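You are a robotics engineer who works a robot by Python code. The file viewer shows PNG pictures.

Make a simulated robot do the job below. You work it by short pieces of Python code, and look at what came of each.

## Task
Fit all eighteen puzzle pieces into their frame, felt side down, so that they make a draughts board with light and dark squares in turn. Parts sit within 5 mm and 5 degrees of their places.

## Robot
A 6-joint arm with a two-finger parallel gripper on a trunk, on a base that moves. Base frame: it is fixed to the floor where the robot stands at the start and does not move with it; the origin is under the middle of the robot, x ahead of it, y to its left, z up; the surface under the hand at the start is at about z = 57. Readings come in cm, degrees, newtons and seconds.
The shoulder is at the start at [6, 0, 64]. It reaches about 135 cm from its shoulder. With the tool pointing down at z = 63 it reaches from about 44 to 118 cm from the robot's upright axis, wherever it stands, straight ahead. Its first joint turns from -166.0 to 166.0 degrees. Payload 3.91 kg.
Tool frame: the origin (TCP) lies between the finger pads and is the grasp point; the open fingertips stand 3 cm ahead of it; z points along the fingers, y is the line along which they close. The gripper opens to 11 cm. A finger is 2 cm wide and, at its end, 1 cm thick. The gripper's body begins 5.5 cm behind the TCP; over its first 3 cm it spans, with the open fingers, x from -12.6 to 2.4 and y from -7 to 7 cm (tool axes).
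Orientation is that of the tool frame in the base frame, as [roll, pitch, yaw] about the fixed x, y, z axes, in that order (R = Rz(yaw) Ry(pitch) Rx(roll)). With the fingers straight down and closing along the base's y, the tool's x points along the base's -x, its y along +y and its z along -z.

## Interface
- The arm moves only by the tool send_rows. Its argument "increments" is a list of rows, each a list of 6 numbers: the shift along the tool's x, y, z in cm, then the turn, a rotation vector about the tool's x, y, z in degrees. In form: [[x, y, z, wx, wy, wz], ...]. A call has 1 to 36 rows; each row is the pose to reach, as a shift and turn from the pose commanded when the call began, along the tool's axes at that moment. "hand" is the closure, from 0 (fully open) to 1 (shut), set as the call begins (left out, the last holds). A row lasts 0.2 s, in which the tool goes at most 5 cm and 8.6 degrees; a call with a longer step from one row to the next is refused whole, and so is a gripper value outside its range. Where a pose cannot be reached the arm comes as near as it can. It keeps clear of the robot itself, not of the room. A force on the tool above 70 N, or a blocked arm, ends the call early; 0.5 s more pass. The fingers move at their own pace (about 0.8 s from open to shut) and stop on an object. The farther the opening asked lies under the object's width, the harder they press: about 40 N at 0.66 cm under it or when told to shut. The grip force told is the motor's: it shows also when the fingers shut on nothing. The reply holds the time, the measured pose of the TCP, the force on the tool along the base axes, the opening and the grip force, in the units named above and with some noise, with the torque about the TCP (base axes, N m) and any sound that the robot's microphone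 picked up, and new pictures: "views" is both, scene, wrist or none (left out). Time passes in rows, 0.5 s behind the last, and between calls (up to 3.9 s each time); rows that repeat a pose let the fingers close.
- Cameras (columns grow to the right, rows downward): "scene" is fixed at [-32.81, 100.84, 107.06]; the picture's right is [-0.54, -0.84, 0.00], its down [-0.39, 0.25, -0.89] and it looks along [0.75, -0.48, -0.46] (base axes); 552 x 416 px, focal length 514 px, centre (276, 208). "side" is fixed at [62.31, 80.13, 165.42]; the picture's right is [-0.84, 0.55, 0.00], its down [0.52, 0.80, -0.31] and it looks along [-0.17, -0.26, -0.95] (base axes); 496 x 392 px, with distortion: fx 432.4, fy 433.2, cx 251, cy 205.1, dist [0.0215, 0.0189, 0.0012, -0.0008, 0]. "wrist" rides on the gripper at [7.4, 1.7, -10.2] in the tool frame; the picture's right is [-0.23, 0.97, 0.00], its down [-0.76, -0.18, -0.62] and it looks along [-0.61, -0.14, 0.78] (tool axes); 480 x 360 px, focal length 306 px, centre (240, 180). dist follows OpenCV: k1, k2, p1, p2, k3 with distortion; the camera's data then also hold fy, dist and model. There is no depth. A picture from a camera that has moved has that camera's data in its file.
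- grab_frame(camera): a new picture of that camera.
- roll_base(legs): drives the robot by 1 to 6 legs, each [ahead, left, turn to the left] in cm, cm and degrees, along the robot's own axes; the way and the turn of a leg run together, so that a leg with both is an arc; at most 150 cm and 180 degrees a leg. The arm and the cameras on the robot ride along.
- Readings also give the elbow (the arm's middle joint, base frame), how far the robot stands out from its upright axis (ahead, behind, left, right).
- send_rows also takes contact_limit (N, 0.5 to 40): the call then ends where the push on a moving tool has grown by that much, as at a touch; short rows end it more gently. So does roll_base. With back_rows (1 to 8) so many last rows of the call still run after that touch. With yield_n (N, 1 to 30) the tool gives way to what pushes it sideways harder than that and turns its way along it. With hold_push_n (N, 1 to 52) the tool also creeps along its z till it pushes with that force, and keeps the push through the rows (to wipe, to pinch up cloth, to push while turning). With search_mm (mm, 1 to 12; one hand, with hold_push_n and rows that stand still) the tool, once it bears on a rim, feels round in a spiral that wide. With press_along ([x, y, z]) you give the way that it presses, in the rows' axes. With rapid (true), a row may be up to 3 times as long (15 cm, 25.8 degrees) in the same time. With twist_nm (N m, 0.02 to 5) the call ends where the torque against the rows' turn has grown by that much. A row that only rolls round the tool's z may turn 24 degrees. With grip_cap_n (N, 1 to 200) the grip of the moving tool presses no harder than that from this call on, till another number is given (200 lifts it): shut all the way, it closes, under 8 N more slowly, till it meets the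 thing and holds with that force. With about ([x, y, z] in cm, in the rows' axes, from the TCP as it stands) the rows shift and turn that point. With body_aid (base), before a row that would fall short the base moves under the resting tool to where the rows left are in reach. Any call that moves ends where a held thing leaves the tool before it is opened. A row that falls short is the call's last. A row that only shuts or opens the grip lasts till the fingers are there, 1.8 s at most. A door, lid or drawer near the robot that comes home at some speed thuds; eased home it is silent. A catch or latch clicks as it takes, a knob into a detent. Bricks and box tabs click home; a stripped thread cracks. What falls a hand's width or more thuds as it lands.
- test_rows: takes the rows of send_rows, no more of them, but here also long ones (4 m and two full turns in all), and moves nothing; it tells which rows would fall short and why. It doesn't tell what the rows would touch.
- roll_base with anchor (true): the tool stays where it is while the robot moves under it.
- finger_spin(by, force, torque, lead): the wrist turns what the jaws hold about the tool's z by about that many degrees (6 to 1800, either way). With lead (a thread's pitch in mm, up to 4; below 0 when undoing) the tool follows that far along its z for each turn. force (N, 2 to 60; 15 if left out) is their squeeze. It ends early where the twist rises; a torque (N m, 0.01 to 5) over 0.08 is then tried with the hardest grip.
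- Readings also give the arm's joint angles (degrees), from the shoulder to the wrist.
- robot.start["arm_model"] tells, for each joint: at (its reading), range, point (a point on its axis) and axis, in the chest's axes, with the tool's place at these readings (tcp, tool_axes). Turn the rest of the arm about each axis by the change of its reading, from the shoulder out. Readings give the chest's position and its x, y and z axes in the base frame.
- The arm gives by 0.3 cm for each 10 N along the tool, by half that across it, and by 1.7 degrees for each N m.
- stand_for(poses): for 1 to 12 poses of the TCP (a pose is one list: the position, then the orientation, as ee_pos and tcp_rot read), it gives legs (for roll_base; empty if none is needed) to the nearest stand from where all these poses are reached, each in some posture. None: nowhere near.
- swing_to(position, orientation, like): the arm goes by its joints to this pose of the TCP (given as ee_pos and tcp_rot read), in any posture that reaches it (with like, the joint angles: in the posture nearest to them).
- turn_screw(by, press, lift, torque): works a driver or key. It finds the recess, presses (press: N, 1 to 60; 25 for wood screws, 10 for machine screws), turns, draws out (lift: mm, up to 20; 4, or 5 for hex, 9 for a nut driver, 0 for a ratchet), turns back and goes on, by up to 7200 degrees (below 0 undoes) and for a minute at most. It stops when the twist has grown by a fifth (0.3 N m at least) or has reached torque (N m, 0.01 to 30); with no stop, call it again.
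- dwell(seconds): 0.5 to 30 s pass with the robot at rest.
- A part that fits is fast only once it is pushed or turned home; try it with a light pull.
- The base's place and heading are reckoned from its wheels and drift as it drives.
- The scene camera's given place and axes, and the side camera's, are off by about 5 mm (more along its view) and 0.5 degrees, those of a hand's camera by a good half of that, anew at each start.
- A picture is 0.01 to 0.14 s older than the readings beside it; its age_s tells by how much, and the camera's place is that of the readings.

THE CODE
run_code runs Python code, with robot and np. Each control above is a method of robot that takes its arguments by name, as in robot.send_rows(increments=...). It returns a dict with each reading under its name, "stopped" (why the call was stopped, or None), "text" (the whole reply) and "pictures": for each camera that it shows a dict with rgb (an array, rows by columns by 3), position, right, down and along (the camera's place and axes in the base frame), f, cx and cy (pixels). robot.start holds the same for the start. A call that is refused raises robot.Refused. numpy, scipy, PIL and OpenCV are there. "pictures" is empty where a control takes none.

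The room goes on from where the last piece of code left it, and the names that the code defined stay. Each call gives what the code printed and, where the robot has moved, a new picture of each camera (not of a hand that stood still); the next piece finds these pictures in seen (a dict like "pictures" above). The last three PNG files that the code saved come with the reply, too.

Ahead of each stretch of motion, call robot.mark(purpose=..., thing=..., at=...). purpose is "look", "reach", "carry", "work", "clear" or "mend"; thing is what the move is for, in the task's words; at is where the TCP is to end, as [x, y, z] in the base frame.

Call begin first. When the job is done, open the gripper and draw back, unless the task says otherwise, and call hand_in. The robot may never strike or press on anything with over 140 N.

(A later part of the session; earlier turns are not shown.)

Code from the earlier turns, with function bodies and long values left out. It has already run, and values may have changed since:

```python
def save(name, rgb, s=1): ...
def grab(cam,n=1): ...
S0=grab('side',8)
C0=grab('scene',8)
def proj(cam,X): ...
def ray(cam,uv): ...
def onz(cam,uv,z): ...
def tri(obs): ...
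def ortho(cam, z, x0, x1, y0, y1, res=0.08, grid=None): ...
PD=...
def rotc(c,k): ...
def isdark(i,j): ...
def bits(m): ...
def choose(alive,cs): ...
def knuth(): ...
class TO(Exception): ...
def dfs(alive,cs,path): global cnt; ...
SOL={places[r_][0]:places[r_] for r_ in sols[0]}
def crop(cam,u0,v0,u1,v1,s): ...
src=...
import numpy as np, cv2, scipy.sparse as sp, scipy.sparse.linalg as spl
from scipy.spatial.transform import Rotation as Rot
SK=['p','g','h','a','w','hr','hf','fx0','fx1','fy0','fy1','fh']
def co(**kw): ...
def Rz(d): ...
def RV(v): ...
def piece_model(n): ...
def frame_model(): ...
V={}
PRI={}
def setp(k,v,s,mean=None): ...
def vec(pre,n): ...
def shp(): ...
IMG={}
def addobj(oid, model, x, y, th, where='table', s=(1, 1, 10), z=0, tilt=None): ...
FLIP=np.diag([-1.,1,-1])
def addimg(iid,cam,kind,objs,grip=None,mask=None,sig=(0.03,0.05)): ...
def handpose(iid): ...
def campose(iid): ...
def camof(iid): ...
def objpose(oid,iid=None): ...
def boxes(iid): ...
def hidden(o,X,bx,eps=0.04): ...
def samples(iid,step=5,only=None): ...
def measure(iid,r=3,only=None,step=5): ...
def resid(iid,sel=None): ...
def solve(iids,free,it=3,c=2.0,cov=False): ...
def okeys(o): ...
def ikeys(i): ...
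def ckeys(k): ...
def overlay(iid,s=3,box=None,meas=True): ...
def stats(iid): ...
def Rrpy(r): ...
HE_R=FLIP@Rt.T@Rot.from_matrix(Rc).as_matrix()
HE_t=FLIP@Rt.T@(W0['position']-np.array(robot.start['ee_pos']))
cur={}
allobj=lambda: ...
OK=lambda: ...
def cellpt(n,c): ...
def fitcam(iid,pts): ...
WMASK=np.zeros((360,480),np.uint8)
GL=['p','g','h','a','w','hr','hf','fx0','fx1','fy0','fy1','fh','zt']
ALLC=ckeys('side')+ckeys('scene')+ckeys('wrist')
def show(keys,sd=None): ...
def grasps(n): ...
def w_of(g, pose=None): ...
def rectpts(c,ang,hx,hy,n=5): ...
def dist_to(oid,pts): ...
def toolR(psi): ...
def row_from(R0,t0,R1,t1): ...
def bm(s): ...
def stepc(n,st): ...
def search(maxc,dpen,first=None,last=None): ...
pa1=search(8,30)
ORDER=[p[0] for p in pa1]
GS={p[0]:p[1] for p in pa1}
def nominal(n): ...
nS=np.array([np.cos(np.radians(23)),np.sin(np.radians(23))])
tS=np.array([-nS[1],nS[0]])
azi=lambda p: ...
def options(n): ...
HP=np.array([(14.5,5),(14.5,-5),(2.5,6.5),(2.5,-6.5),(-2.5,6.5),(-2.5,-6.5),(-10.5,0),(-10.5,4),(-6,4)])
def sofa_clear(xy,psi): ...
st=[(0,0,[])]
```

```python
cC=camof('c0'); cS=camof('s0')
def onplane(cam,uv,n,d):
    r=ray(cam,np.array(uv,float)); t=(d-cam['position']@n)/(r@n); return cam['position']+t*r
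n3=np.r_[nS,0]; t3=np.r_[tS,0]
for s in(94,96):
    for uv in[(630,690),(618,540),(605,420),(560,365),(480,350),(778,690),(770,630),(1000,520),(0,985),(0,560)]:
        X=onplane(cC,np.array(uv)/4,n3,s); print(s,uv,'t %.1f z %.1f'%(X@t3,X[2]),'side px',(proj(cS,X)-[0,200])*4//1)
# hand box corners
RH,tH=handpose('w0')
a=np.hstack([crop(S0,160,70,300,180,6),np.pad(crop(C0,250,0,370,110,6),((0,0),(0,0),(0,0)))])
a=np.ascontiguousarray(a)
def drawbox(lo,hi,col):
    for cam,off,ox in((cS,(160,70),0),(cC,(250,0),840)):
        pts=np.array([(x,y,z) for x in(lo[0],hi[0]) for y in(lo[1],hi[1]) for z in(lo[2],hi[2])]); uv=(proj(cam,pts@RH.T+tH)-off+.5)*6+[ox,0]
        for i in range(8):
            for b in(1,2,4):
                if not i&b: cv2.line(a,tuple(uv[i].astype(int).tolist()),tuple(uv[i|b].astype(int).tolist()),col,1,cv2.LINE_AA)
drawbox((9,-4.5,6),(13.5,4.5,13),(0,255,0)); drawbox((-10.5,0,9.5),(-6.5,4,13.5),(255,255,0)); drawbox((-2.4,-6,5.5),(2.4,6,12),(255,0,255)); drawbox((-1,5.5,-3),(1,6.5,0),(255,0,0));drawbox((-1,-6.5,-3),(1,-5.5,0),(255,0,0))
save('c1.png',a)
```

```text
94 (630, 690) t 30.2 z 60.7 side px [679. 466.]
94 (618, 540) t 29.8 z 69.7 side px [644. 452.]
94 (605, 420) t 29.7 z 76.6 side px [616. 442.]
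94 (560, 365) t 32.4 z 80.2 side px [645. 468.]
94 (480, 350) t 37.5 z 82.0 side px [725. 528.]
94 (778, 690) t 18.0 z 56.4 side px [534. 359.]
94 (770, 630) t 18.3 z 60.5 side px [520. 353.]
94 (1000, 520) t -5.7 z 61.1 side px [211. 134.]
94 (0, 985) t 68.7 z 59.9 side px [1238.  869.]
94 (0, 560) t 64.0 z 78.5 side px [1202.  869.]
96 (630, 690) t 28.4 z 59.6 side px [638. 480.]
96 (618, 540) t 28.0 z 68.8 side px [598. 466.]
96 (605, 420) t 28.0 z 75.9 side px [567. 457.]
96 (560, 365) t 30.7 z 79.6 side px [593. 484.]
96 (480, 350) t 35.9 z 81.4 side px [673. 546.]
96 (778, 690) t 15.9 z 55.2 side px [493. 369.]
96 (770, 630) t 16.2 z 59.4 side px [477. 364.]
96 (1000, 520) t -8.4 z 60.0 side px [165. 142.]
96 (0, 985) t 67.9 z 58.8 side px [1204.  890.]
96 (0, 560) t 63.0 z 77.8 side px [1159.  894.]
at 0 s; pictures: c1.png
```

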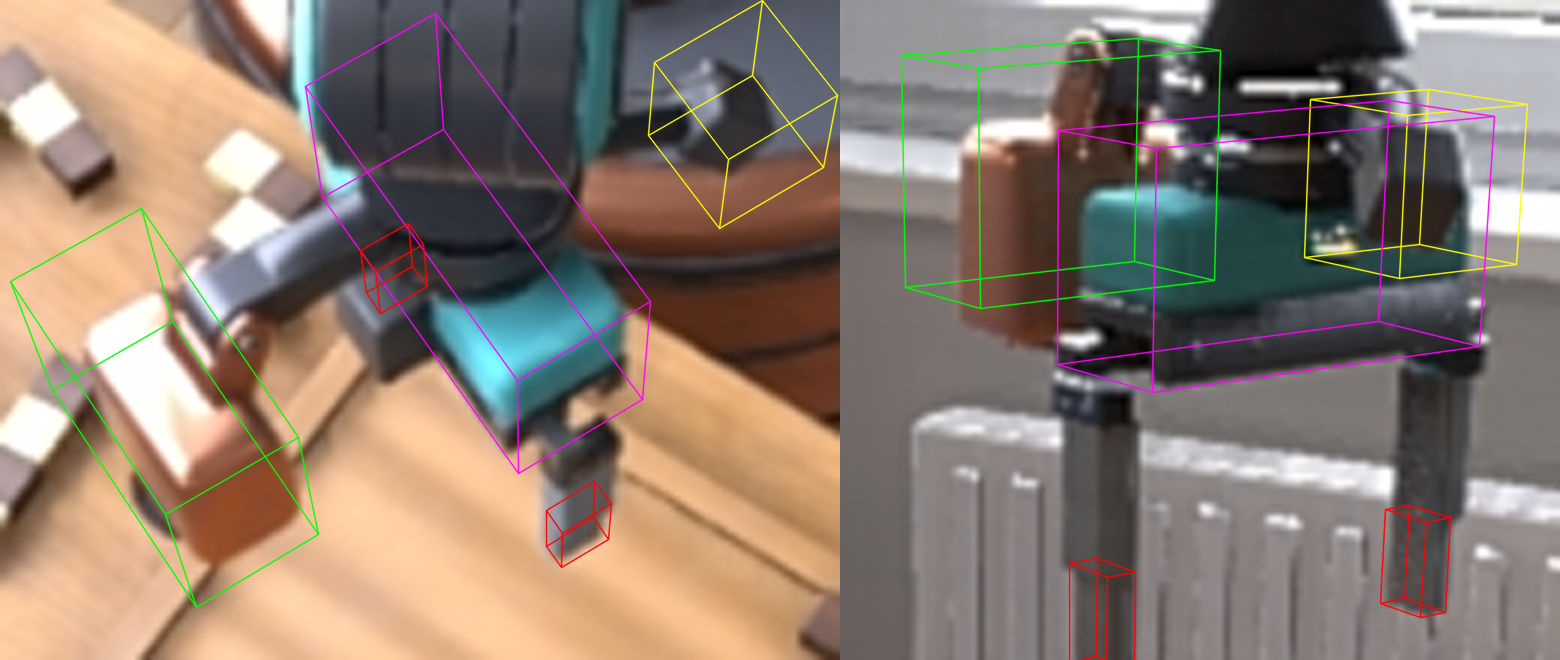

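```python
HP=np.array([(13,3.5),(13,-3.5),(2.5,6.5),(2.5,-6.5),(-2.5,6.5),(-2.5,-6.5),(-9.8,0.3),(-9.8,3.7),(-6,4)])
def sofa_clear(xy,psi):
    q=HP@Rz(psi)[:2,:2].T+xy[:2]; return np.hypot(np.maximum(93.8-q@nS,0),np.maximum(28.5-q@tS,0)).min()
st=[(0,0,[])]
for n in ORDER:
    nx=[]
    print(n,[[int(round(x)) for x in o] for o in options(n)])
    for o in options(n):
        c,_,pth=min(((c+abs(o[0]-ps)+abs(o[1]-o[0])+(30 if o[4]>5.5 else 0),0,pth) for c,ps,pth in st),key=lambda z:z[0]); nx.append((c,o[1],pth+[o]))
    st=nx
best=min(st,key=lambda z:z[0]); PSI={n:o[:2] for n,o in zip(ORDER,best[2])}
print(best[0],{n:np.round(v).tolist() for n,v in PSI.items()})
src2=r'''
LOG=[]
def sm(x): x=np.clip(x,0,1); return x*x*(3-2*x)
def hand_of(w): return float(np.clip(1-w/11.,0,1))
def send(poses,hand=None,views='wrist',test=False,**kw):
    # poses: list of (R_H, t) in the base frame, relative to my record of the commanded pose
    global CMD
    R0,t0=CMD['R']@FLIP,CMD['t']; rows=[[float(x) for x in row_from(R0,t0,R@FLIP,t)] for R,t in poses]
    if test: return robot.test_rows(increments=rows)['text']
    a=dict(increments=rows,views=views,**kw)
    if hand is not None: a['hand']=hand
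    r=robot.send_rows(**a); CMD['R'],CMD['t']=poses[-1][0],np.array(poses[-1][1],float); LOG.append(r)
    return r
def psi_of(R,near):
    a=np.degrees(np.arctan2(R[1,0],R[0,0])); return a+360*round((near-a)/360)
def path(p0,psi0,p1,psi1,zt,hold=0,up=1.2,down=1.5,vmax=4.3,wmax=8.2,R0=None,R1=None,nmax=36):
    # rise, travel at height zt and sink, blended; sideways motion only `up` above the start and `down` above the end
    p0=np.array(p0,float);p1=np.array(p1,float); D=np.linalg.norm((p1-p0)[:2]); A=abs(psi1-psi0)
    ramp=3.0
    def trap(t,T,r):
        r=min(r,T/2); t=np.clip(t,0,T); v=1/(T-r)
        return np.where(t<r,v*t*t/(2*r),np.where(t>T-r,1-v*(T-t)**2/(2*r),v*(t-r/2)))
    Th=max(D/vmax,A/wmax,2.)+ramp
    h0=max(zt-p0[2],0);h1=max(zt-p1[2],0); Tu=max(2.5,1.5+h0/2.); Td=max(3.5,2.5+h1/1.8)
    tt=np.linspace(0,1,200)
    t1=Tu*tt[np.argmax(sm(tt)*h0>=min(up,h0*.9))] if up>0 else 0
    t2=Td*tt[np.argmax(sm(tt)*h1>=min(down,h1*.9))] if down>0 else 0
    T=t1+Th+t2; N=int(np.ceil(T)); ts=np.arange(1,N+1)*T/N; s=trap(ts-t1,Th,ramp)
    z=np.where(True,(p0[2]+(zt-p0[2])*sm(ts/Tu))+(p1[2]-zt)*(1-sm((T-ts)/Td)),0)
    E0=np.eye(3) if R0 is None else R0@Rz(-psi0); E1=np.eye(3) if R1 is None else R1@Rz(-psi1)
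    e0=Rot.from_matrix(E0).as_rotvec();e1=Rot.from_matrix(E1).as_rotvec()
    out=[(E0@Rz(psi0),p0.copy())]*hold; clr=99
    for si,zi in zip(s,z):
        p=p0+(p1-p0)*si; p[2]=zi; ps=psi0+(psi1-psi0)*si
        d=p[:2]-[6.1,0]; rr=np.linalg.norm(d); rm=min(39.5,np.linalg.norm(p0[:2]-[6.1,0]),np.linalg.norm(p1[:2]-[6.1,0]))
        if rr<rm: p[:2]=[6.1,0]+d*rm/rr
        clr=min(clr,sofa_clear(p,ps)); out.append((Rot.from_rotvec(e0+(e1-e0)*si).as_matrix()@Rz(ps),p))
    path.clr=clr
    return out
def rd(r):
    print('t',r['clock'],'stop',r['stopped'],'pos',r['ee_pos'],'rot',r['tcp_rot'],'F',r['ft_force'],'w',r['grip_width'],r['finger_force'],'q',r['joint angles'])
    for l in r['text'].split('\n'):
        if not any(l.startswith(k) for k in('clock','ee_pos','tcp_rot','ft_','grip_w','finger_f','joint an','elbow','robot x','stands','chest')): print('   ',l)
'''
open('mot.py','w').write(src2); exec(src2)
CMD=dict(R=Rz(0),t=np.array(robot.start['ee_pos']),psi=0.)
def pickpose(n):
    g=GS[n]; q,an=w_of(g); R,t=objpose(cur[n]); c=R@q+t; ps=V[cur[n]+':2']+an+90; ps+=180*round((PSI[n][0]-ps)/180)
    return c,ps
c,ps=pickpose('P'); print(c,ps)
pp=path(CMD['t'],0,[c[0],c[1],V['zt']+V['h']+3+2.5],ps,CMD['t'][2]-2,up=0,down=0)
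print(len(pp),[np.round(p[1],1).tolist() for p in pp])
```

```text
P [[27, 203, 33, -3, 5, -1, -166]]
H [[-64, 113, 8, -3, 3, 123, -71], [116, -67, 8, -3, 3, -57, 109]]
L [[-73, -67, 17, 0, 5, 102, 113], [107, 113, 14, -5, 0, -78, -67]]
R [[18, 113, 43, -3, 3, 12, -63]]
Q [[-84, 113, 52, -5, 0, 94, -59], [96, -67, 50, 0, 5, -86, 121]]
O [[22, 23, 41, 0, 8, -4, 34]]
N [[28, 23, 44, -3, 3, -19, 34]]
I [[-87, 23, 4, -3, 3, 135, 38]]
B [[115, 23, 42, -3, 3, -36, 40]]
A [[29, 23, 34, -3, 3, 53, 19], [209, 203, 37, -3, 3, -127, -161]]
G [[7, 23, 9, 0, 8, 60, 22], [187, 203, 13, -8, 0, -120, -158]]
F [[34, 203, 15, -5, 3, 27, -160], [214, 23, 18, -3, 5, -153, 20]]
J [[38, 23, 5, 0, 5, -1, 22]]
K [[-69, -67, 12, -3, 5, 99, 123], [111, 113, 9, -5, 3, -81, -57]]
C [[16, -67, 37, 0, 5, 59, 126], [196, 113, 41, -5, 0, -121, -54]]
M [[68, 23, 29, -5, 0, -52, 29]]
D [[-65, -67, 23, 0, 5, 139, 117], [115, 113, 23, -5, 0, -41, -63]]
E [[-24, 23, 19, -5, 3, 92, 29], [156, 203, 24, -3, 5, -88, -151]]
2330.418423645426 {'P': [27.0, 203.0], 'H': [116.0, -67.0], 'L': [-73.0, -67.0], 'R': [18.0, 113.0], 'Q': [96.0, -67.0], 'O': [22.0, 23.0], 'N': [28.0, 23.0], 'I': [-87.0, 23.0], 'B': [115.0, 23.0], 'A': [29.0, 23.0], 'G': [187.0, 203.0], 'F': [214.0, 23.0], 'J': [38.0, 23.0], 'K': [111.0, 113.0], 'C': [196.0, 113.0], 'M': [68.0, 23.0], 'D': [-65.0, -67.0], 'E': [-24.0, 23.0]}
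[52.8742163  23.20897548 57.01934828] 27.267924491244713
9 [[41.3, 43.1, 77.3], [42.3, 41.4, 74.3], [43.9, 38.6, 71.9], [45.9, 35.2, 69.9], [47.9, 31.7, 68.1], [50.0, 28.2, 66.5], [51.6, 25.4, 65.3], [52.6, 23.8, 64.5], [52.9, 23.2, 64.2]]
at 0 s; pictures: none, as the robot has not moved
```

```python
p0=CMD['t'].copy(); p1=np.array([c[0],c[1],V['zt']+V['h']+3+2.0]); N=12
pp=[]
for i in range(1,N+1):
    s=sm(i/(N-2)); p=p0+(p1-p0)*s; p[2]=p0[2]+(p1[2]-p0[2])*sm(i/N); pp.append((Rz(ps*s),p))
pp.append(pp[-1])
robot.mark(purpose='reach',thing='puzzle piece P',at=[float(c[0]),float(c[1]),60.95])
r=send(pp,hand=hand_of(4.4)); CMD['psi']=ps; rd(r)
w=r['pictures']['wrist']; print({k:v for k,v in w.items() if k!='rgb'})
def heread(r):
    w=r['pictures']['wrist']; Rt=Rrpy(r['tcp_rot']); Rc=Rot.from_matrix(np.array([w['right'],w['down'],w['along']]).T).as_matrix()
    return Rt.T@(w['position']-np.array(r['ee_pos'])), np.degrees(Rot.from_matrix(FLIP@Rt.T@Rc@HE_R.T).as_rotvec())
print(heread(r), p1)
addimg('w1',w,'wrist',allobj(),grip=r['grip_width'],mask=WMASK,sig=(.1,.15))
save('c1.png',overlay('w1',3))
```

```text
t 3.9 stop None pos [52.61, 23.23, 63.8] rot [-180.0, -0.3, -153.0] F [-0.4, -0.4, -0.8] w 4.38 0.0 q [-26.4, 7.3, 0.0, 130.9, 0.0, 41.9, -0.6]
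    joints allow a turn about the tool's z of: [170.0, -170.0]
{'position': array([45.38, 21.44, 74.11]), 'right': array([-2.394e-01,  9.709e-01, -5.000e-04]), 'down': array([0.7624, 0.1883, 0.619 ]), 'along': array([ 0.6011,  0.1478, -0.7853]), 'f': 306.3, 'cx': 240.0, 'cy': 180.0, 'age_s': 0.026}
(array([  7.30850351,   1.68744963, -10.27187374]), array([ 0.09768682,  0.05968162, -0.05805925])) [52.8742163  23.20897548 63.69539658]
at 4 s; pictures: scene, wrist, side, c1.png
```

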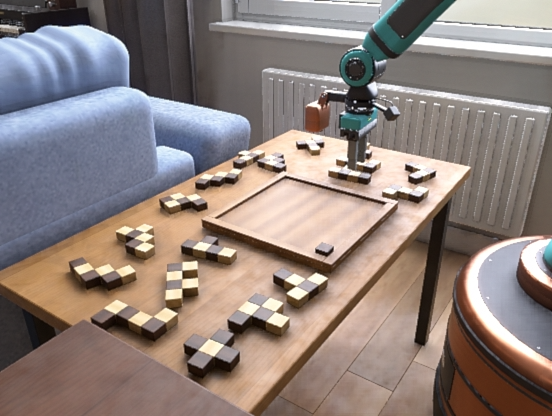

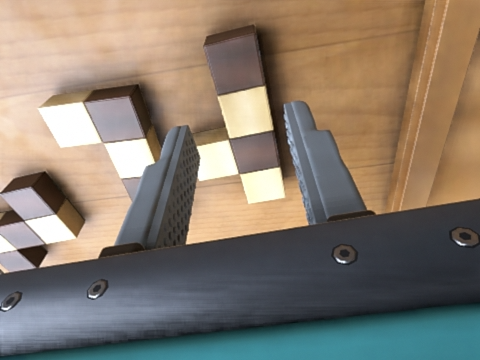

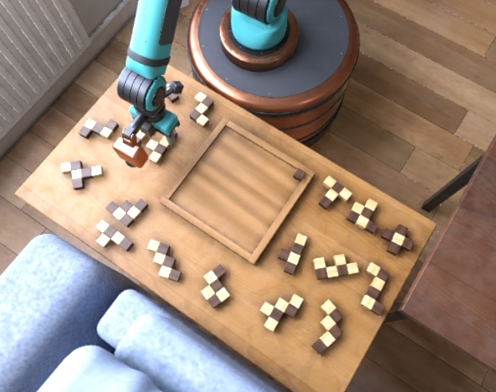

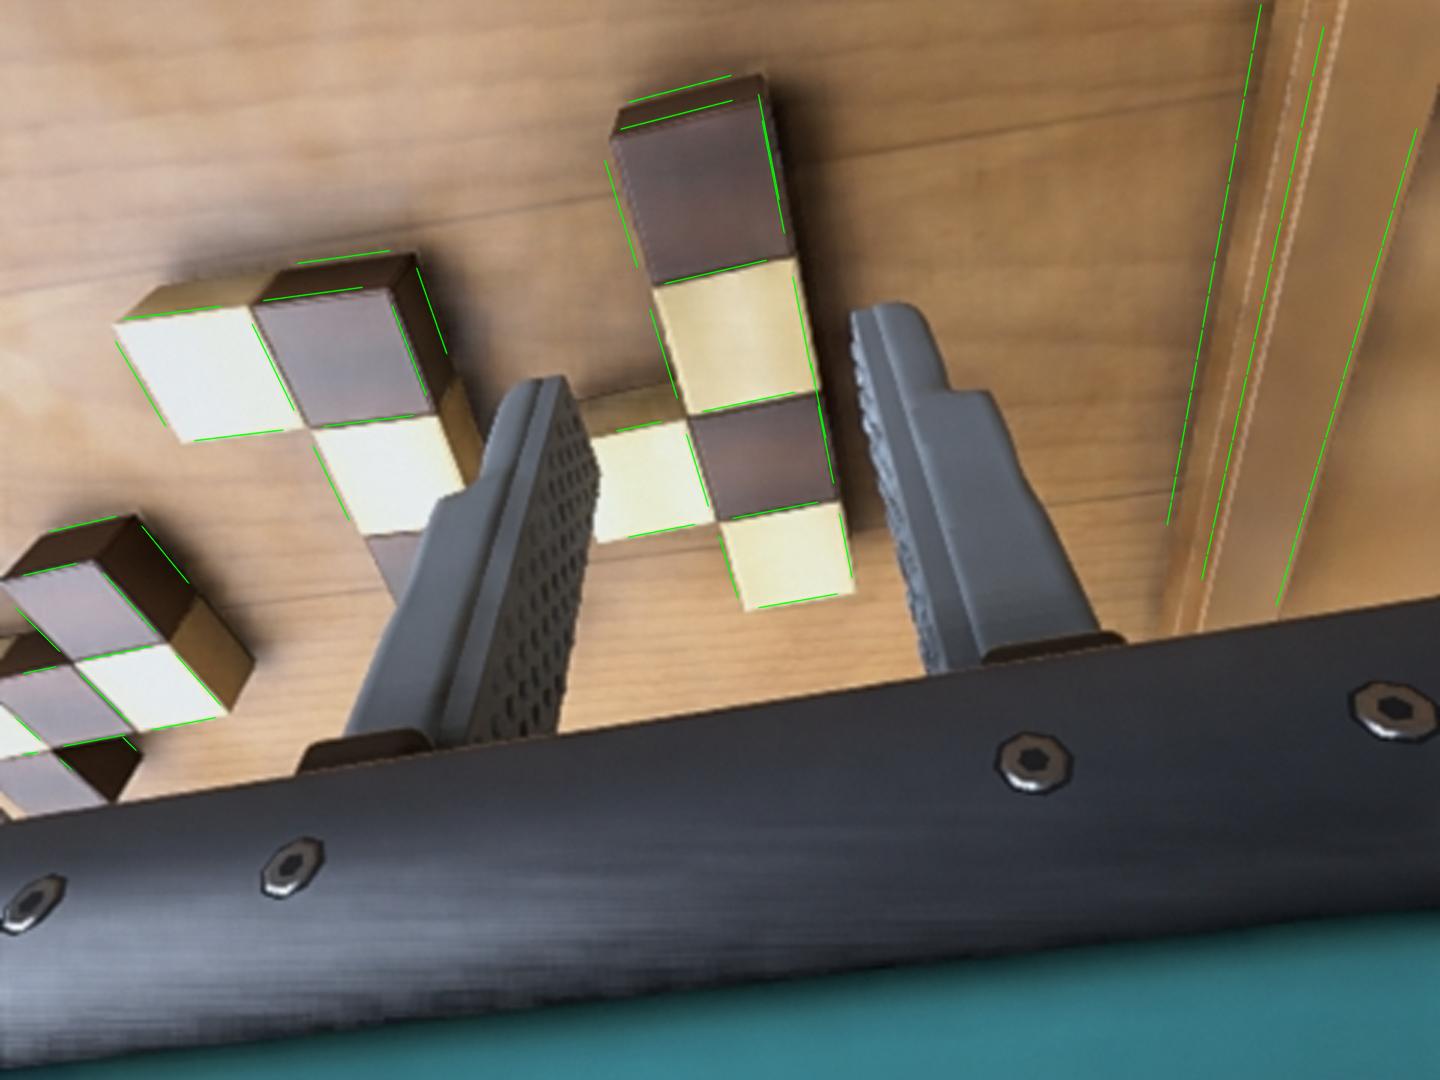

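```python
def setHE(t_tool,dR=None):
    global HE_t,HE_R
    HE_t=FLIP@np.array(t_tool)
    if dR is not None: HE_R=RV(dR)@HE_R
    for im in IMG.values():
        if im['kind']=='wrist': im['RH']=im['R']@HE_R.T; im['tH']=im['t']-im['RH']@HE_t
setHE([7.37,1.73,-10.23],[.05,.03,-.03])
for k in ikeys('w0'): PRI[k]=(0,.05 if int(k[-1])<3 else .08)
for k in ikeys('w1'): PRI[k]=(0,.05 if int(k[-1])<3 else .08)
def full(rs=(3,2,1.5),ids=None,remeasure=None):
    ids=ids or list(IMG); objs=sorted({o for i in ids for o in IMG[i]['objs']})
    for r_ in rs:
        for i in (remeasure or ids): measure(i,r_ if IMG[i]['kind']=='wrist' else min(r_,1.5))
        sd=solve(ids,sum([okeys(o) for o in objs],[])+GL+ALLC+sum([ikeys(i) for i in ids],[]),cov=True,it=2)
    return sd
for r_ in(5,3): measure('w1',r_); solve(['w1'],ikeys('w1')+okeys('P0')+okeys('O0')+okeys('N0'))
sd=full(); show(GL,sd); show(ckeys('wrist'),sd); show(ikeys('w1')); print(stats('w1'))
a=overlay('w1',3)
def fingers(a,iid,s=3):
    RH,tH=handpose(iid); cam=camof(iid); g=IMG[iid]['grip']/2
    for sg in(1,-1):
        pts=np.array([(-1,sg*g,3),(-1,sg*g,-3),(1,sg*g,-3),(1,sg*g,3)]); uv=(proj(cam,pts@RH.T+tH)+.5)*s
        cv2.polylines(a,[uv.astype(np.int32)],False,(255,255,0),1,cv2.LINE_AA)
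    return a
save('c1.png',fingers(a,'w1')[:850]); save('c2.png',fingers(overlay('w0',3),'w0')[:850])
```

```text
p=2.605±0.009, g=0.044±0.006, h=1.669±0.038, a=13.054±0.035, w=1.727±0.016, hr=1.934±0.042, hf=1.167±0.064, fx0=-12.947±0.127, fx1=-10.425±0.167, fy0=10.478±0.166, fy1=12.982±0.208, fh=2.827±0.124, zt=57.099±0.290
wrist@0=-0.346±0.156, wrist@1=-0.026±0.204, wrist@2=0.339±0.254, wrist@3=-0.248±0.105, wrist@4=0.175±0.129, wrist@5=0.051±0.141, wrist@b=-0.065±0.037, wrist@f=0.000
w1#0=-0.000, w1#1=-0.014, w1#2=0.006, w1#3=-0.010, w1#4=-0.012, w1#5=0.024
{'botD': (25, 0.19, 0.39), 'in': (44, 0.15, 0.15), 'rimI': (16, 0.13, 0.13), 'rimO': (14, 0.17, 0.17), 'topD': (45, 0.03, 0.11), 'topL': (62, 0.03, 0.12)}
at 4 s; pictures: c1.png, c2.png
```

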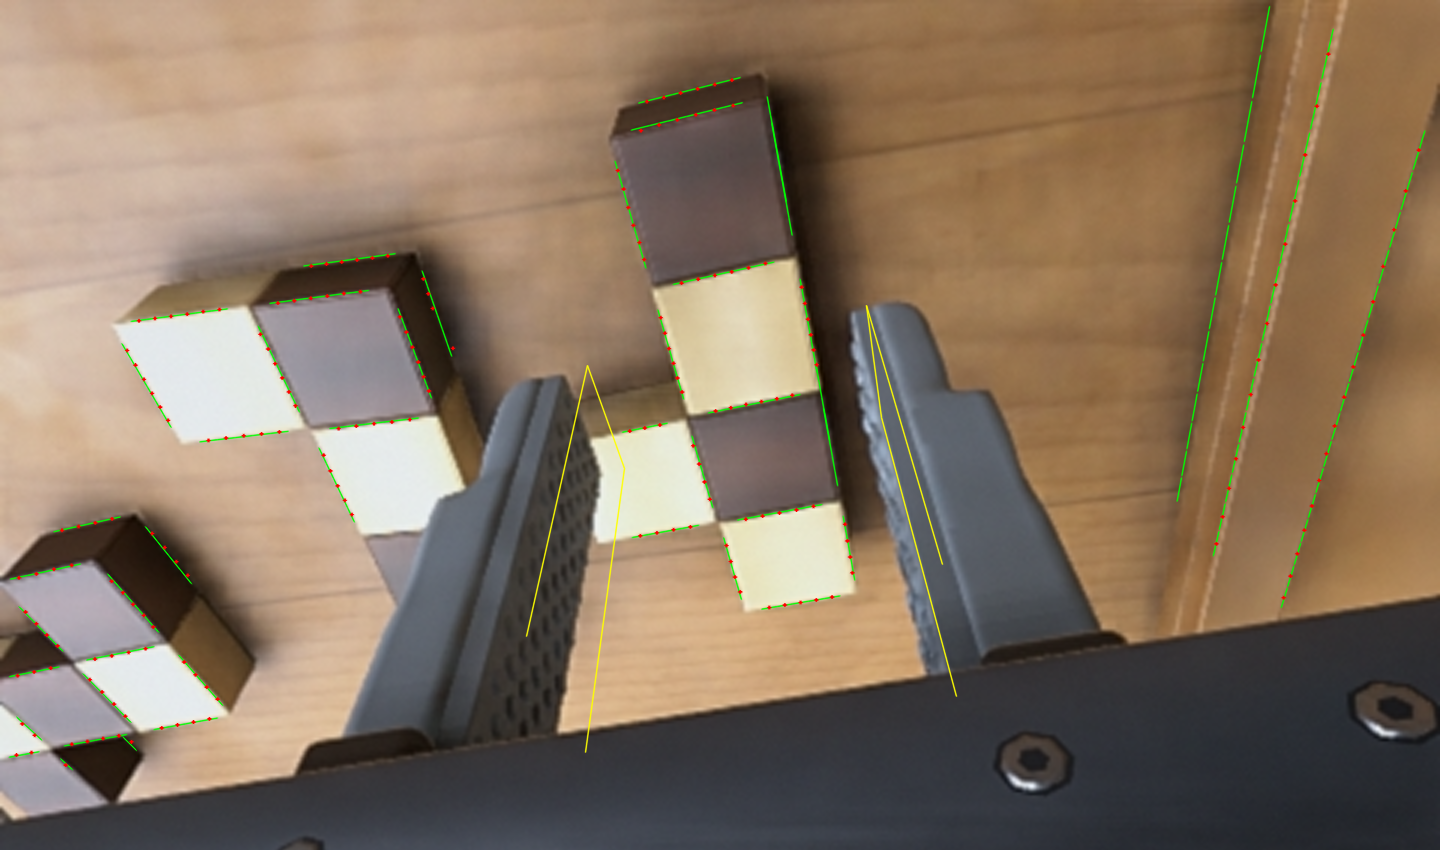

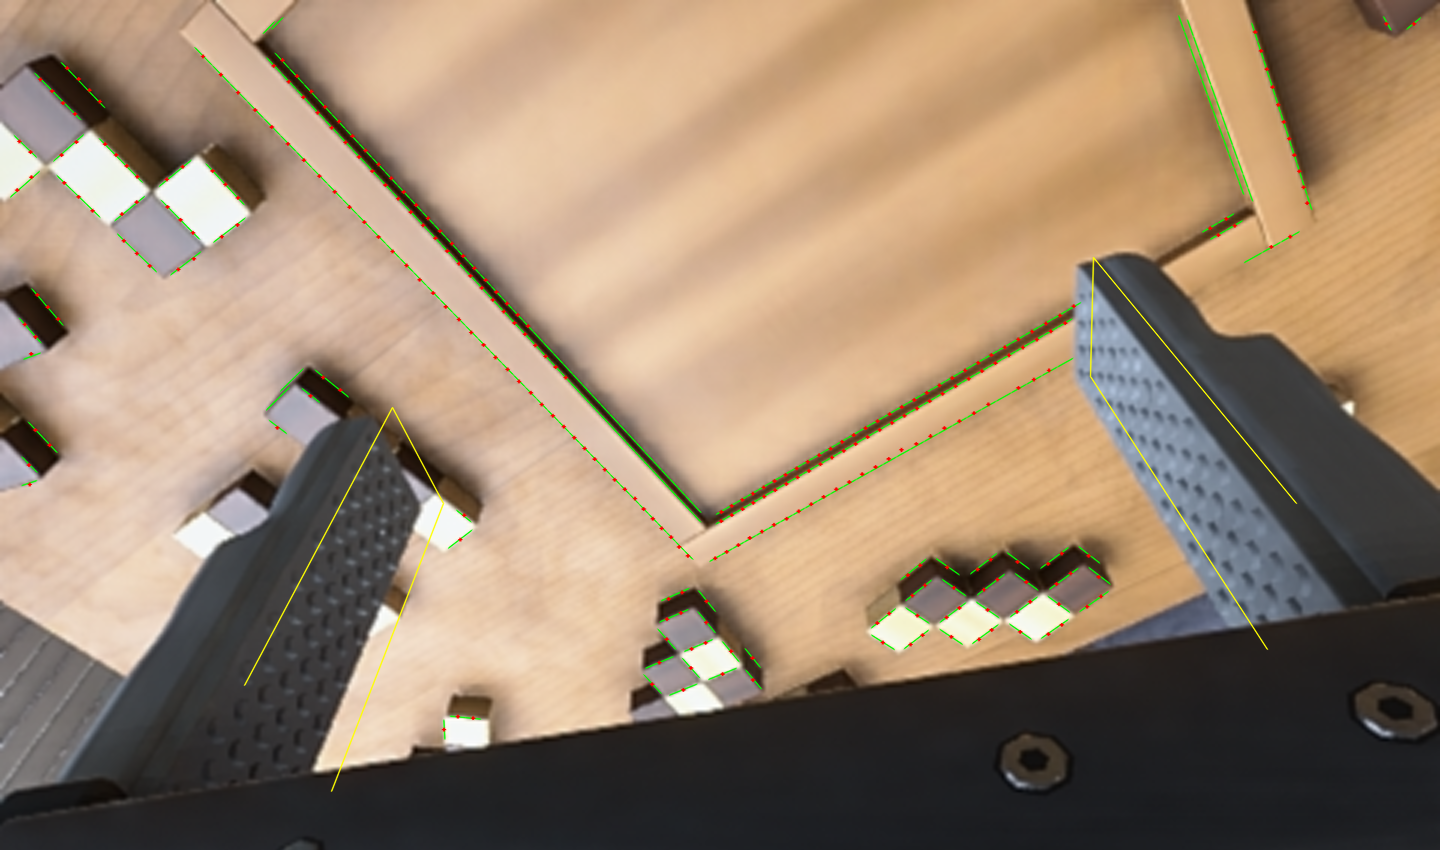

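```python
src=src.replace("        for k,i in fi.items():\n            m,s=PRI[k]",
"""        for fn,ks in EXTRA:
            ks=[k for k in ks if k in fi]
            if not ks: continue
            r=fn(); J=[]
            for k in ks:
                v=V[k]; V[k]=v+1e-4; J.append((fn()-r)/1e-4); V[k]=v
            J=np.array(J).T; cols=[fi[k] for k in ks]; Hs[np.ix_(cols,cols)]+=J.T@J; g[cols]+=J.T@r
        for k,i in fi.items():
            m,s=PRI[k]""")
import ast
def redefine(source,*fn):
    for node in ast.parse(source).body:
        if isinstance(node,ast.FunctionDef) and node.name in fn: exec(compile(ast.Module([node],[]),'x','exec'),globals())
redefine(src,'solve')
setp('xf',.97,.05);setp('dyf',0,.04);setp('dzf',0,.04)
FP=[('w0',-1,1,(1078,266)),('w0',1,1,(1075,376)),('w0',-1,-1,(376,419)),('w0',1,-1,(421,513)),('w1',-1,1,(850,313)),('w1',-1,-1,(564,376)),('w1',1,-1,(601,473))]
def fres():
    o=[]
    for iid,sx,sy,uv in FP:
        RH,tH=handpose(iid); X=RH@np.array([sx*V['xf'],sy*(IMG[iid]['grip']/2+V['dyf']),-3+V['dzf']])+tH
        o.append((proj(camof(iid),X)-(np.array(uv)/3-.5))/.8)
    return np.concatenate(o)
GL+=['xf','dyf','dzf']
EXTRA=[(fres,ckeys('wrist')+['xf','dyf','dzf'])]
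sd=full((2,1.5)); show(GL,sd); show(ckeys('wrist'),sd); show(ikeys('w1')); print(stats('w1')); print(fres().round(1))
save('c1.png',fingers(overlay('w1',3),'w1')[:850]); save('c2.png',crop(w,190,10,300,130,11))
RH,tH=handpose('w1'); print(tH,np.degrees(Rot.from_matrix(RH).as_euler('xyz')),CMD['t'],CMD['psi'],pickpose('P'))
```

```text
p=2.601±0.008, g=0.044±0.006, h=1.667±0.038, a=13.035±0.031, w=1.724±0.016, hr=1.936±0.042, hf=1.169±0.064, fx0=-12.937±0.126, fx1=-10.422±0.167, fy0=10.466±0.165, fy1=12.971±0.207, fh=2.834±0.124, zt=57.036±0.113, xf=0.946±0.016, dyf=0.051±0.027, dzf=0.003±0.040
wrist@0=-0.013±0.033, wrist@1=-0.128±0.041, wrist@2=0.378±0.095, wrist@3=-0.216±0.102, wrist@4=0.031±0.110, wrist@5=0.217±0.108, wrist@b=-0.067±0.037, wrist@f=0.000
w1#0=0.014, w1#1=-0.016, w1#2=0.017, w1#3=-0.011, w1#4=-0.025, w1#5=0.037
{'botD': (25, 0.18, 0.39), 'in': (44, 0.15, 0.15), 'rimI': (16, 0.13, 0.13), 'rimO': (16, 0.18, 0.18), 'topD': (45, 0.04, 0.11), 'topL': (64, 0.03, 0.12)}
[-0.4 -0.2  0.4  1.  -1.6 -0.3  0.4 -1.6 -0.   0.7  0.9  0.1  0.9  0. ]
[52.69051571 23.20613984 63.85325183] [2.63321055e-02 3.12450875e-01 2.70086432e+01] [52.8742163  23.20897548 63.69539658] 27.267924491244713 (array([52.66022255, 23.57069708, 57.03577074]), np.float64(26.61872234651898))
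at 4 s; pictures: c1.png, c2.png
```

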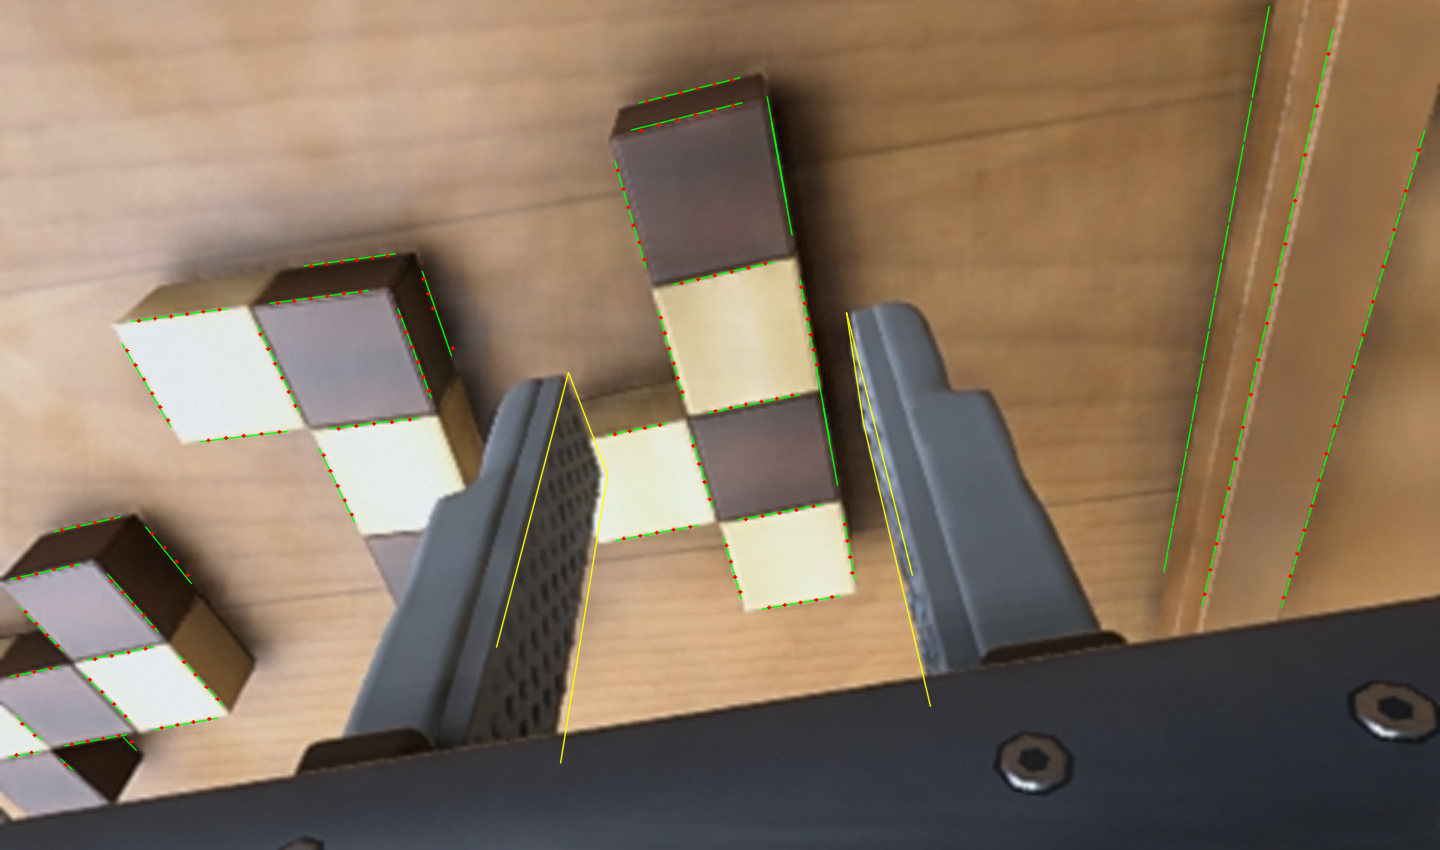

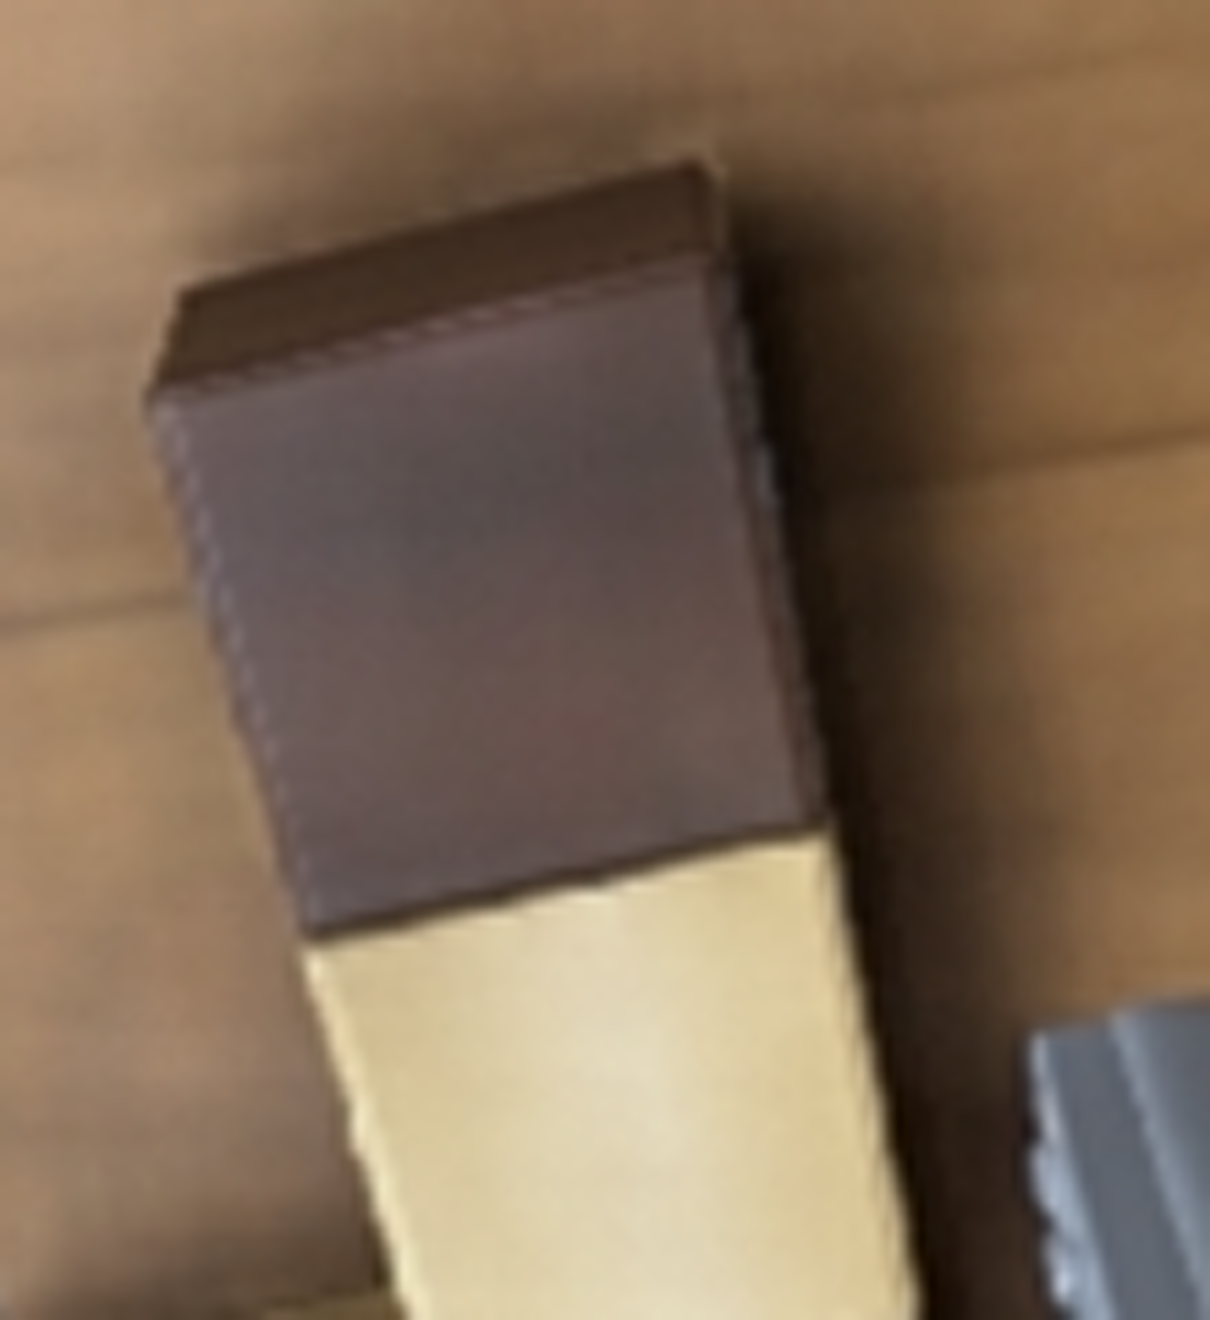

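```python
src=src.replace("'fy1','fh']","'fy1','fh','c','cr']")
src=src.replace("a,b=seg(co(h=1))","a,b=seg(co(h=1,c=0 if inner else -1))")
src=src.replace("E.append((np.array([*a,z]),np.array([*b,z]),","E.append((np.array([*a,z-co(c=1)]),np.array([*b,z-co(c=1)]),")
src=src.replace("E.append((P(A,-A,co(hr=1)),P(A,A,co(hr=1)),-n,'rimI'))","E.append((P(A,-A,co(hr=1,cr=-1)),P(A,A,co(hr=1,cr=-1)),-n,'rimI'))").replace("E.append((P(O,-O,co(hr=1)),P(O,O,co(hr=1)),n,'rimO'))","E.append((P(O,-O,co(hr=1,cr=-1)),P(O,O,co(hr=1,cr=-1)),n,'rimO'))")
# far edges seen flatter than 45 degrees: the outline is the chamfer's upper edge
src=src.replace("            if L<4:\n","""            if ty in('topL','topD','rimI','rimO') and -face>cam['position'][2]-mid[2]:
                ck=co(c=1) if ty[0]=='t' else co(cr=1); sh=np.outer(np.array([0,0,1.])-n,ck); a=a+sh;b=b+sh; A=R@(a@s)+t;B=R@(b@s)+t
            if L<4:
""")
# occluders end at the chamfer's lower edge
src=src.replace("np.array([hi[0],hi[1],co(h=1)])))","np.array([hi[0],hi[1],co(h=1,c=-1)])))").replace("B.append((P(A,-O,co()),P(O,O,co(hr=1))))","B.append((P(A,-O,co()),P(O,O,co(hr=1,cr=-1))))").replace("np.array([x1,y1,z])))","np.array([x1,y1,z-co(c=1)])))")
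SK=SK+['c','cr']; SI={k:i for i,k in enumerate(SK)}
redefine(src,'co','piece_model','frame_model','samples'); open('vis.py','w').write(src)
MOD={n:piece_model(n) for n in PD}; MOD['frame']=frame_model()
setp('c',.1,.05); setp('cr',.08,.05); GL+=['c','cr']
sd=full((2,1.5,1.5)); show(GL,sd); show(ckeys('wrist'),sd); print(stats('w1'))
def offs(iid):
    Rm,tm=handpose(iid); return CMD['R']@Rm.T, CMD['t']-tm
def glide(R1,t1,N,lead=0.6,hold=0):
    # from the commanded pose to (R1,t1): sideways part and turn first, then straight on
    R0,t0=CMD['R'],CMD['t']; rv=Rot.from_matrix(R1@R0.T).as_rotvec(); o=[]
    for i in range(1,N+1):
        s=sm(i/(N*lead)); p=t0+(t1-t0)*s; p[2]=t0[2]+(t1[2]-t0[2])*sm(i/N); o.append((Rot.from_rotvec(rv*s).as_matrix()@R0,p))
    return o+[o[-1]]*hold
def wimg(r,iid,objs=None,sig=(.05,.08)):
    return addimg(iid,r['pictures']['wrist'],'wrist',objs or allobj(),grip=r['grip_width'],mask=WMASK,sig=sig)
def eul(R): return np.degrees(Rot.from_matrix(R).as_euler('xyz')).round(2)
c,ps=pickpose('P'); dR,dt=offs('w1'); tgt=np.array([c[0],c[1],V['zt']+V['h']-0.75+3]); print(tgt,ps,dt,eul(dR))
r=send(glide(dR@Rz(ps),tgt+dt,5)); CMD['psi']=ps; rd(r); print(heread(r))
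wimg(r,'w2'); print(handpose('w2')[1],eul(handpose('w2')[0]))
for r_ in(4,2): measure('w2',r_); solve(['w2'],ikeys('w2'))
show(ikeys('w2')); print(stats('w2'))
save('c1.png',overlay('w2',3)[:850])
```

```text
p=2.600±0.008, g=0.044±0.006, h=1.676±0.038, a=13.034±0.030, w=1.722±0.015, hr=2.006±0.057, hf=1.170±0.063, fx0=-12.936±0.126, fx1=-10.419±0.167, fy0=10.465±0.165, fy1=12.968±0.207, fh=2.845±0.124, zt=57.041±0.113, xf=0.946±0.016, dyf=0.052±0.027, dzf=0.003±0.040, c=0.016±0.009, cr=0.077±0.044
wrist@0=-0.009±0.033, wrist@1=-0.129±0.041, wrist@2=0.377±0.095, wrist@3=-0.217±0.101, wrist@4=0.016±0.110, wrist@5=0.215±0.107, wrist@b=-0.057±0.037, wrist@f=0.000
{'botD': (25, 0.2, 0.36), 'in': (44, 0.12, 0.12), 'rimI': (16, 0.13, 0.13), 'rimO': (16, 0.16, 0.16), 'rimOb': (1, 0.74, 0.74), 'topD': (45, 0.08, 0.13), 'topL': (64, 0.03, 0.11)}
[52.65945088 23.56629086 60.96609521] 26.651704388829046 [ 0.18219019  0.00410578 -0.15967264] [ 0.12 -0.29  0.26]
t 5.3 stop None pos [52.75, 23.51, 60.84] rot [-179.8, 0.3, -153.1] F [-0.6, 0.1, -0.8] w 4.38 0.1 q [-26.9, 9.5, 0.0, 132.2, -0.3, 37.8, 0.1]
    joints allow a turn about the tool's z of: [170.0, -170.0]
(array([  7.45241358,   1.87706179, -10.37577809]), array([-0.03153462,  0.14130919,  0.10539575]))
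[52.58590592 23.60101786 60.96748801] [-0.23 -0.16 27.  ]
w2#0=0.054, w2#1=-0.083, w2#2=0.032, w2#3=0.040, w2#4=-0.018, w2#5=-0.025
{'botD': (19, 0.29, 0.35), 'in': (38, 0.12, 0.12), 'rimI': (3, 0.4, 0.4), 'rimO': (11, 0.23, 0.23), 'rimOb': (7, -1.61, 1.61), 'topD': (27, 0.17, 0.18), 'topL': (49, 0.17, 0.19)}
at 5 s; pictures: scene, wrist, side, c1.png
```

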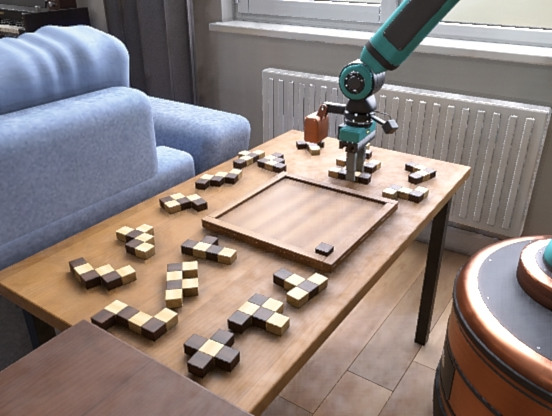

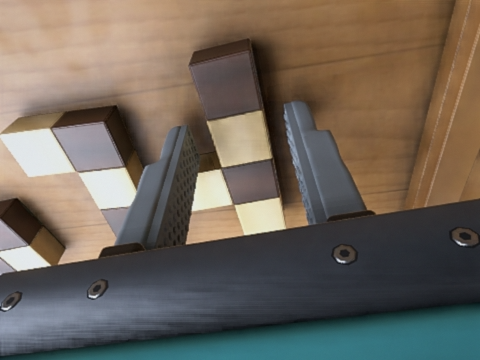

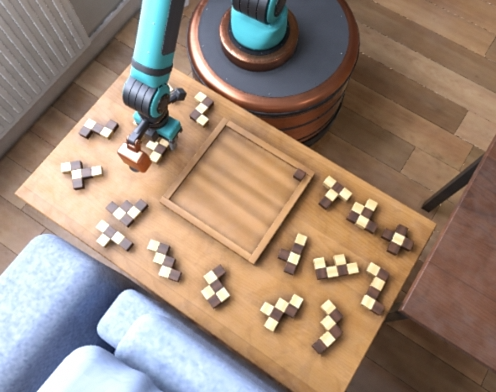

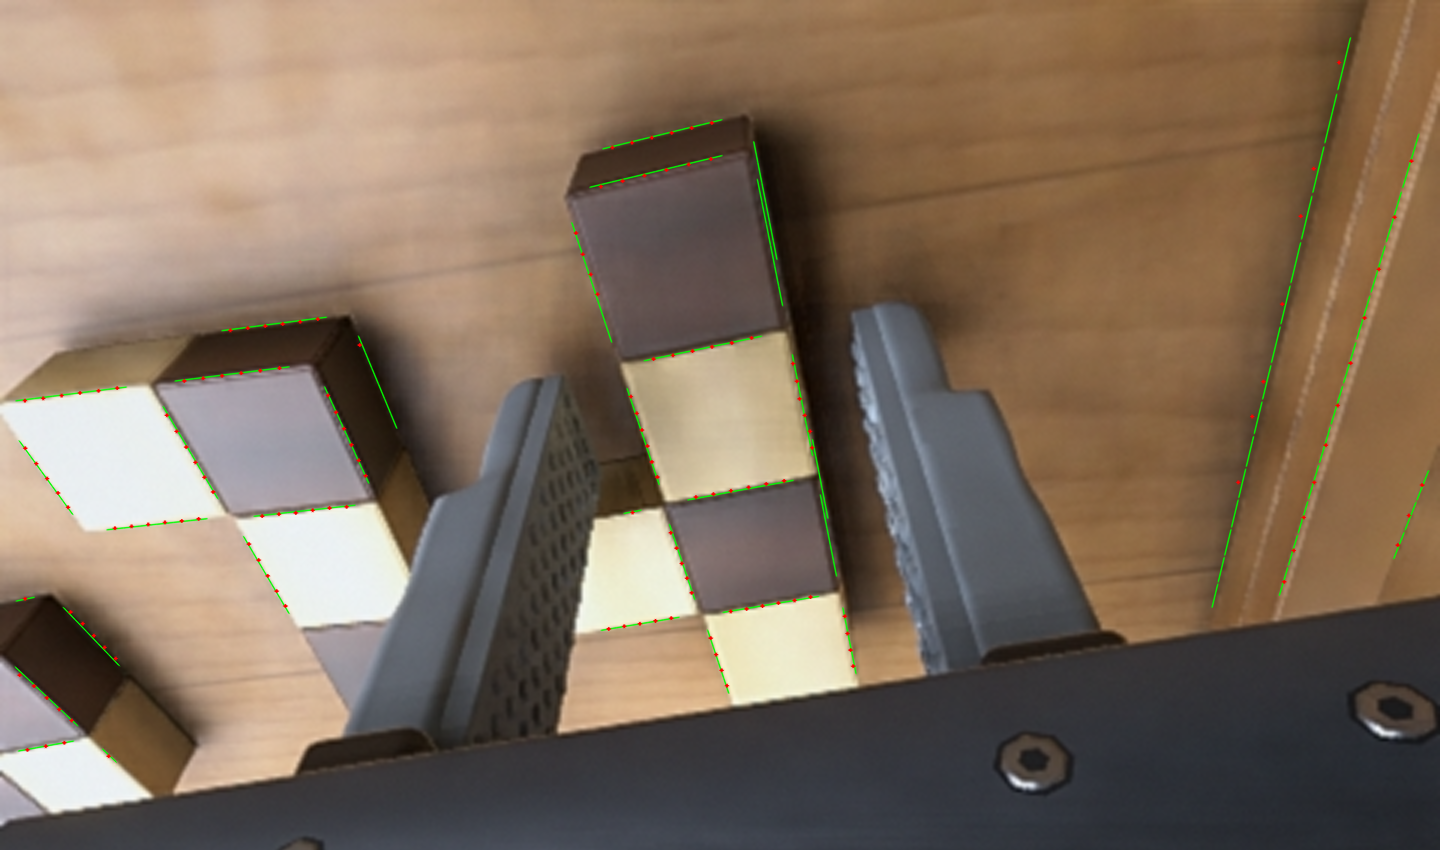

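```python
r2=robot.grab_frame(camera='wrist'); w2b=r2['pictures']['wrist']
print({k:v for k,v in w2b.items() if k!='rgb'}); print({k:v for k,v in r['pictures']['wrist'].items() if k!='rgb'}); print({k:v for k,v in seen['wrist'].items() if k!='rgb'})
addimg('w2b',w2b,'wrist',allobj(),grip=4.38,mask=WMASK,sig=(.07,.1))
for r_ in(4,2): measure('w2b',r_); solve(['w2b'],ikeys('w2b'))
for i in('w2','w2b'): print(handpose(i)[1].round(3),eul(handpose(i)[0]),vec(i+'#',6).round(3))
del IMG['w2b']
print(CMD, eul(CMD['R']))
for x in LOG: print(x['chest position'],x['chest axes'],x['robot x, y, heading'],x['elbow'])
```

```text
{'position': array([45.19, 21.82, 71.17]), 'right': array([-0.2399,  0.9708, -0.0033]), 'down': array([0.7562, 0.1891, 0.6264]), 'along': array([ 0.6087,  0.1478, -0.7795]), 'f': 306.3, 'cx': 240.0, 'cy': 180.0, 'age_s': 0.015}
{'position': array([45.19, 21.82, 71.17]), 'right': array([-0.2399,  0.9708, -0.0033]), 'down': array([0.7562, 0.1891, 0.6264]), 'along': array([ 0.6087,  0.1478, -0.7795]), 'f': 306.3, 'cx': 240.0, 'cy': 180.0, 'age_s': 0.015}
{'position': array([45.19, 21.82, 71.17]), 'right': array([-0.2399,  0.9708, -0.0033]), 'down': array([0.7562, 0.1891, 0.6264]), 'along': array([ 0.6087,  0.1478, -0.7795]), 'f': 306.3, 'cx': 240.0, 'cy': 180.0, 'age_s': 0.015}
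[52.64  23.518 60.999] [-0.2  -0.19 26.98] [ 0.054 -0.083  0.032  0.04  -0.018 -0.025]
[52.64  23.516 61.   ] [-0.19 -0.21 26.98] [ 0.054 -0.085  0.032  0.056 -0.025 -0.022]
{'R': array([[ 8.91698327e-01, -4.52601638e-01, -5.08428875e-03],
       [ 4.52596626e-01,  8.91712744e-01, -2.16246031e-03],
       [ 5.51245815e-03, -3.72869694e-04,  9.99984737e-01]]), 't': array([52.84164107, 23.57039664, 60.80642256]), 'psi': np.float64(26.651704388829046)} [-2.000e-02 -3.200e-01  2.691e+01]
[6.2, 0.04, 63.89] [[1.0, 0.0, -0.003], [0.0, 1.0, -0.001], [0.003, 0.001, 1.0]] [-0.06, 0.13, 0.0] [16.8, 5.29, 121.95]
[6.2, 0.01, 63.91] [[1.0, 0.0, -0.0031], [0.0, 1.0, -0.0011], [0.0031, 0.0011, 1.0]] [-0.06, 0.13, 0.0] [18.47, 6.32, 121.77]
at 5 s; pictures: none, as the robot has not moved
```

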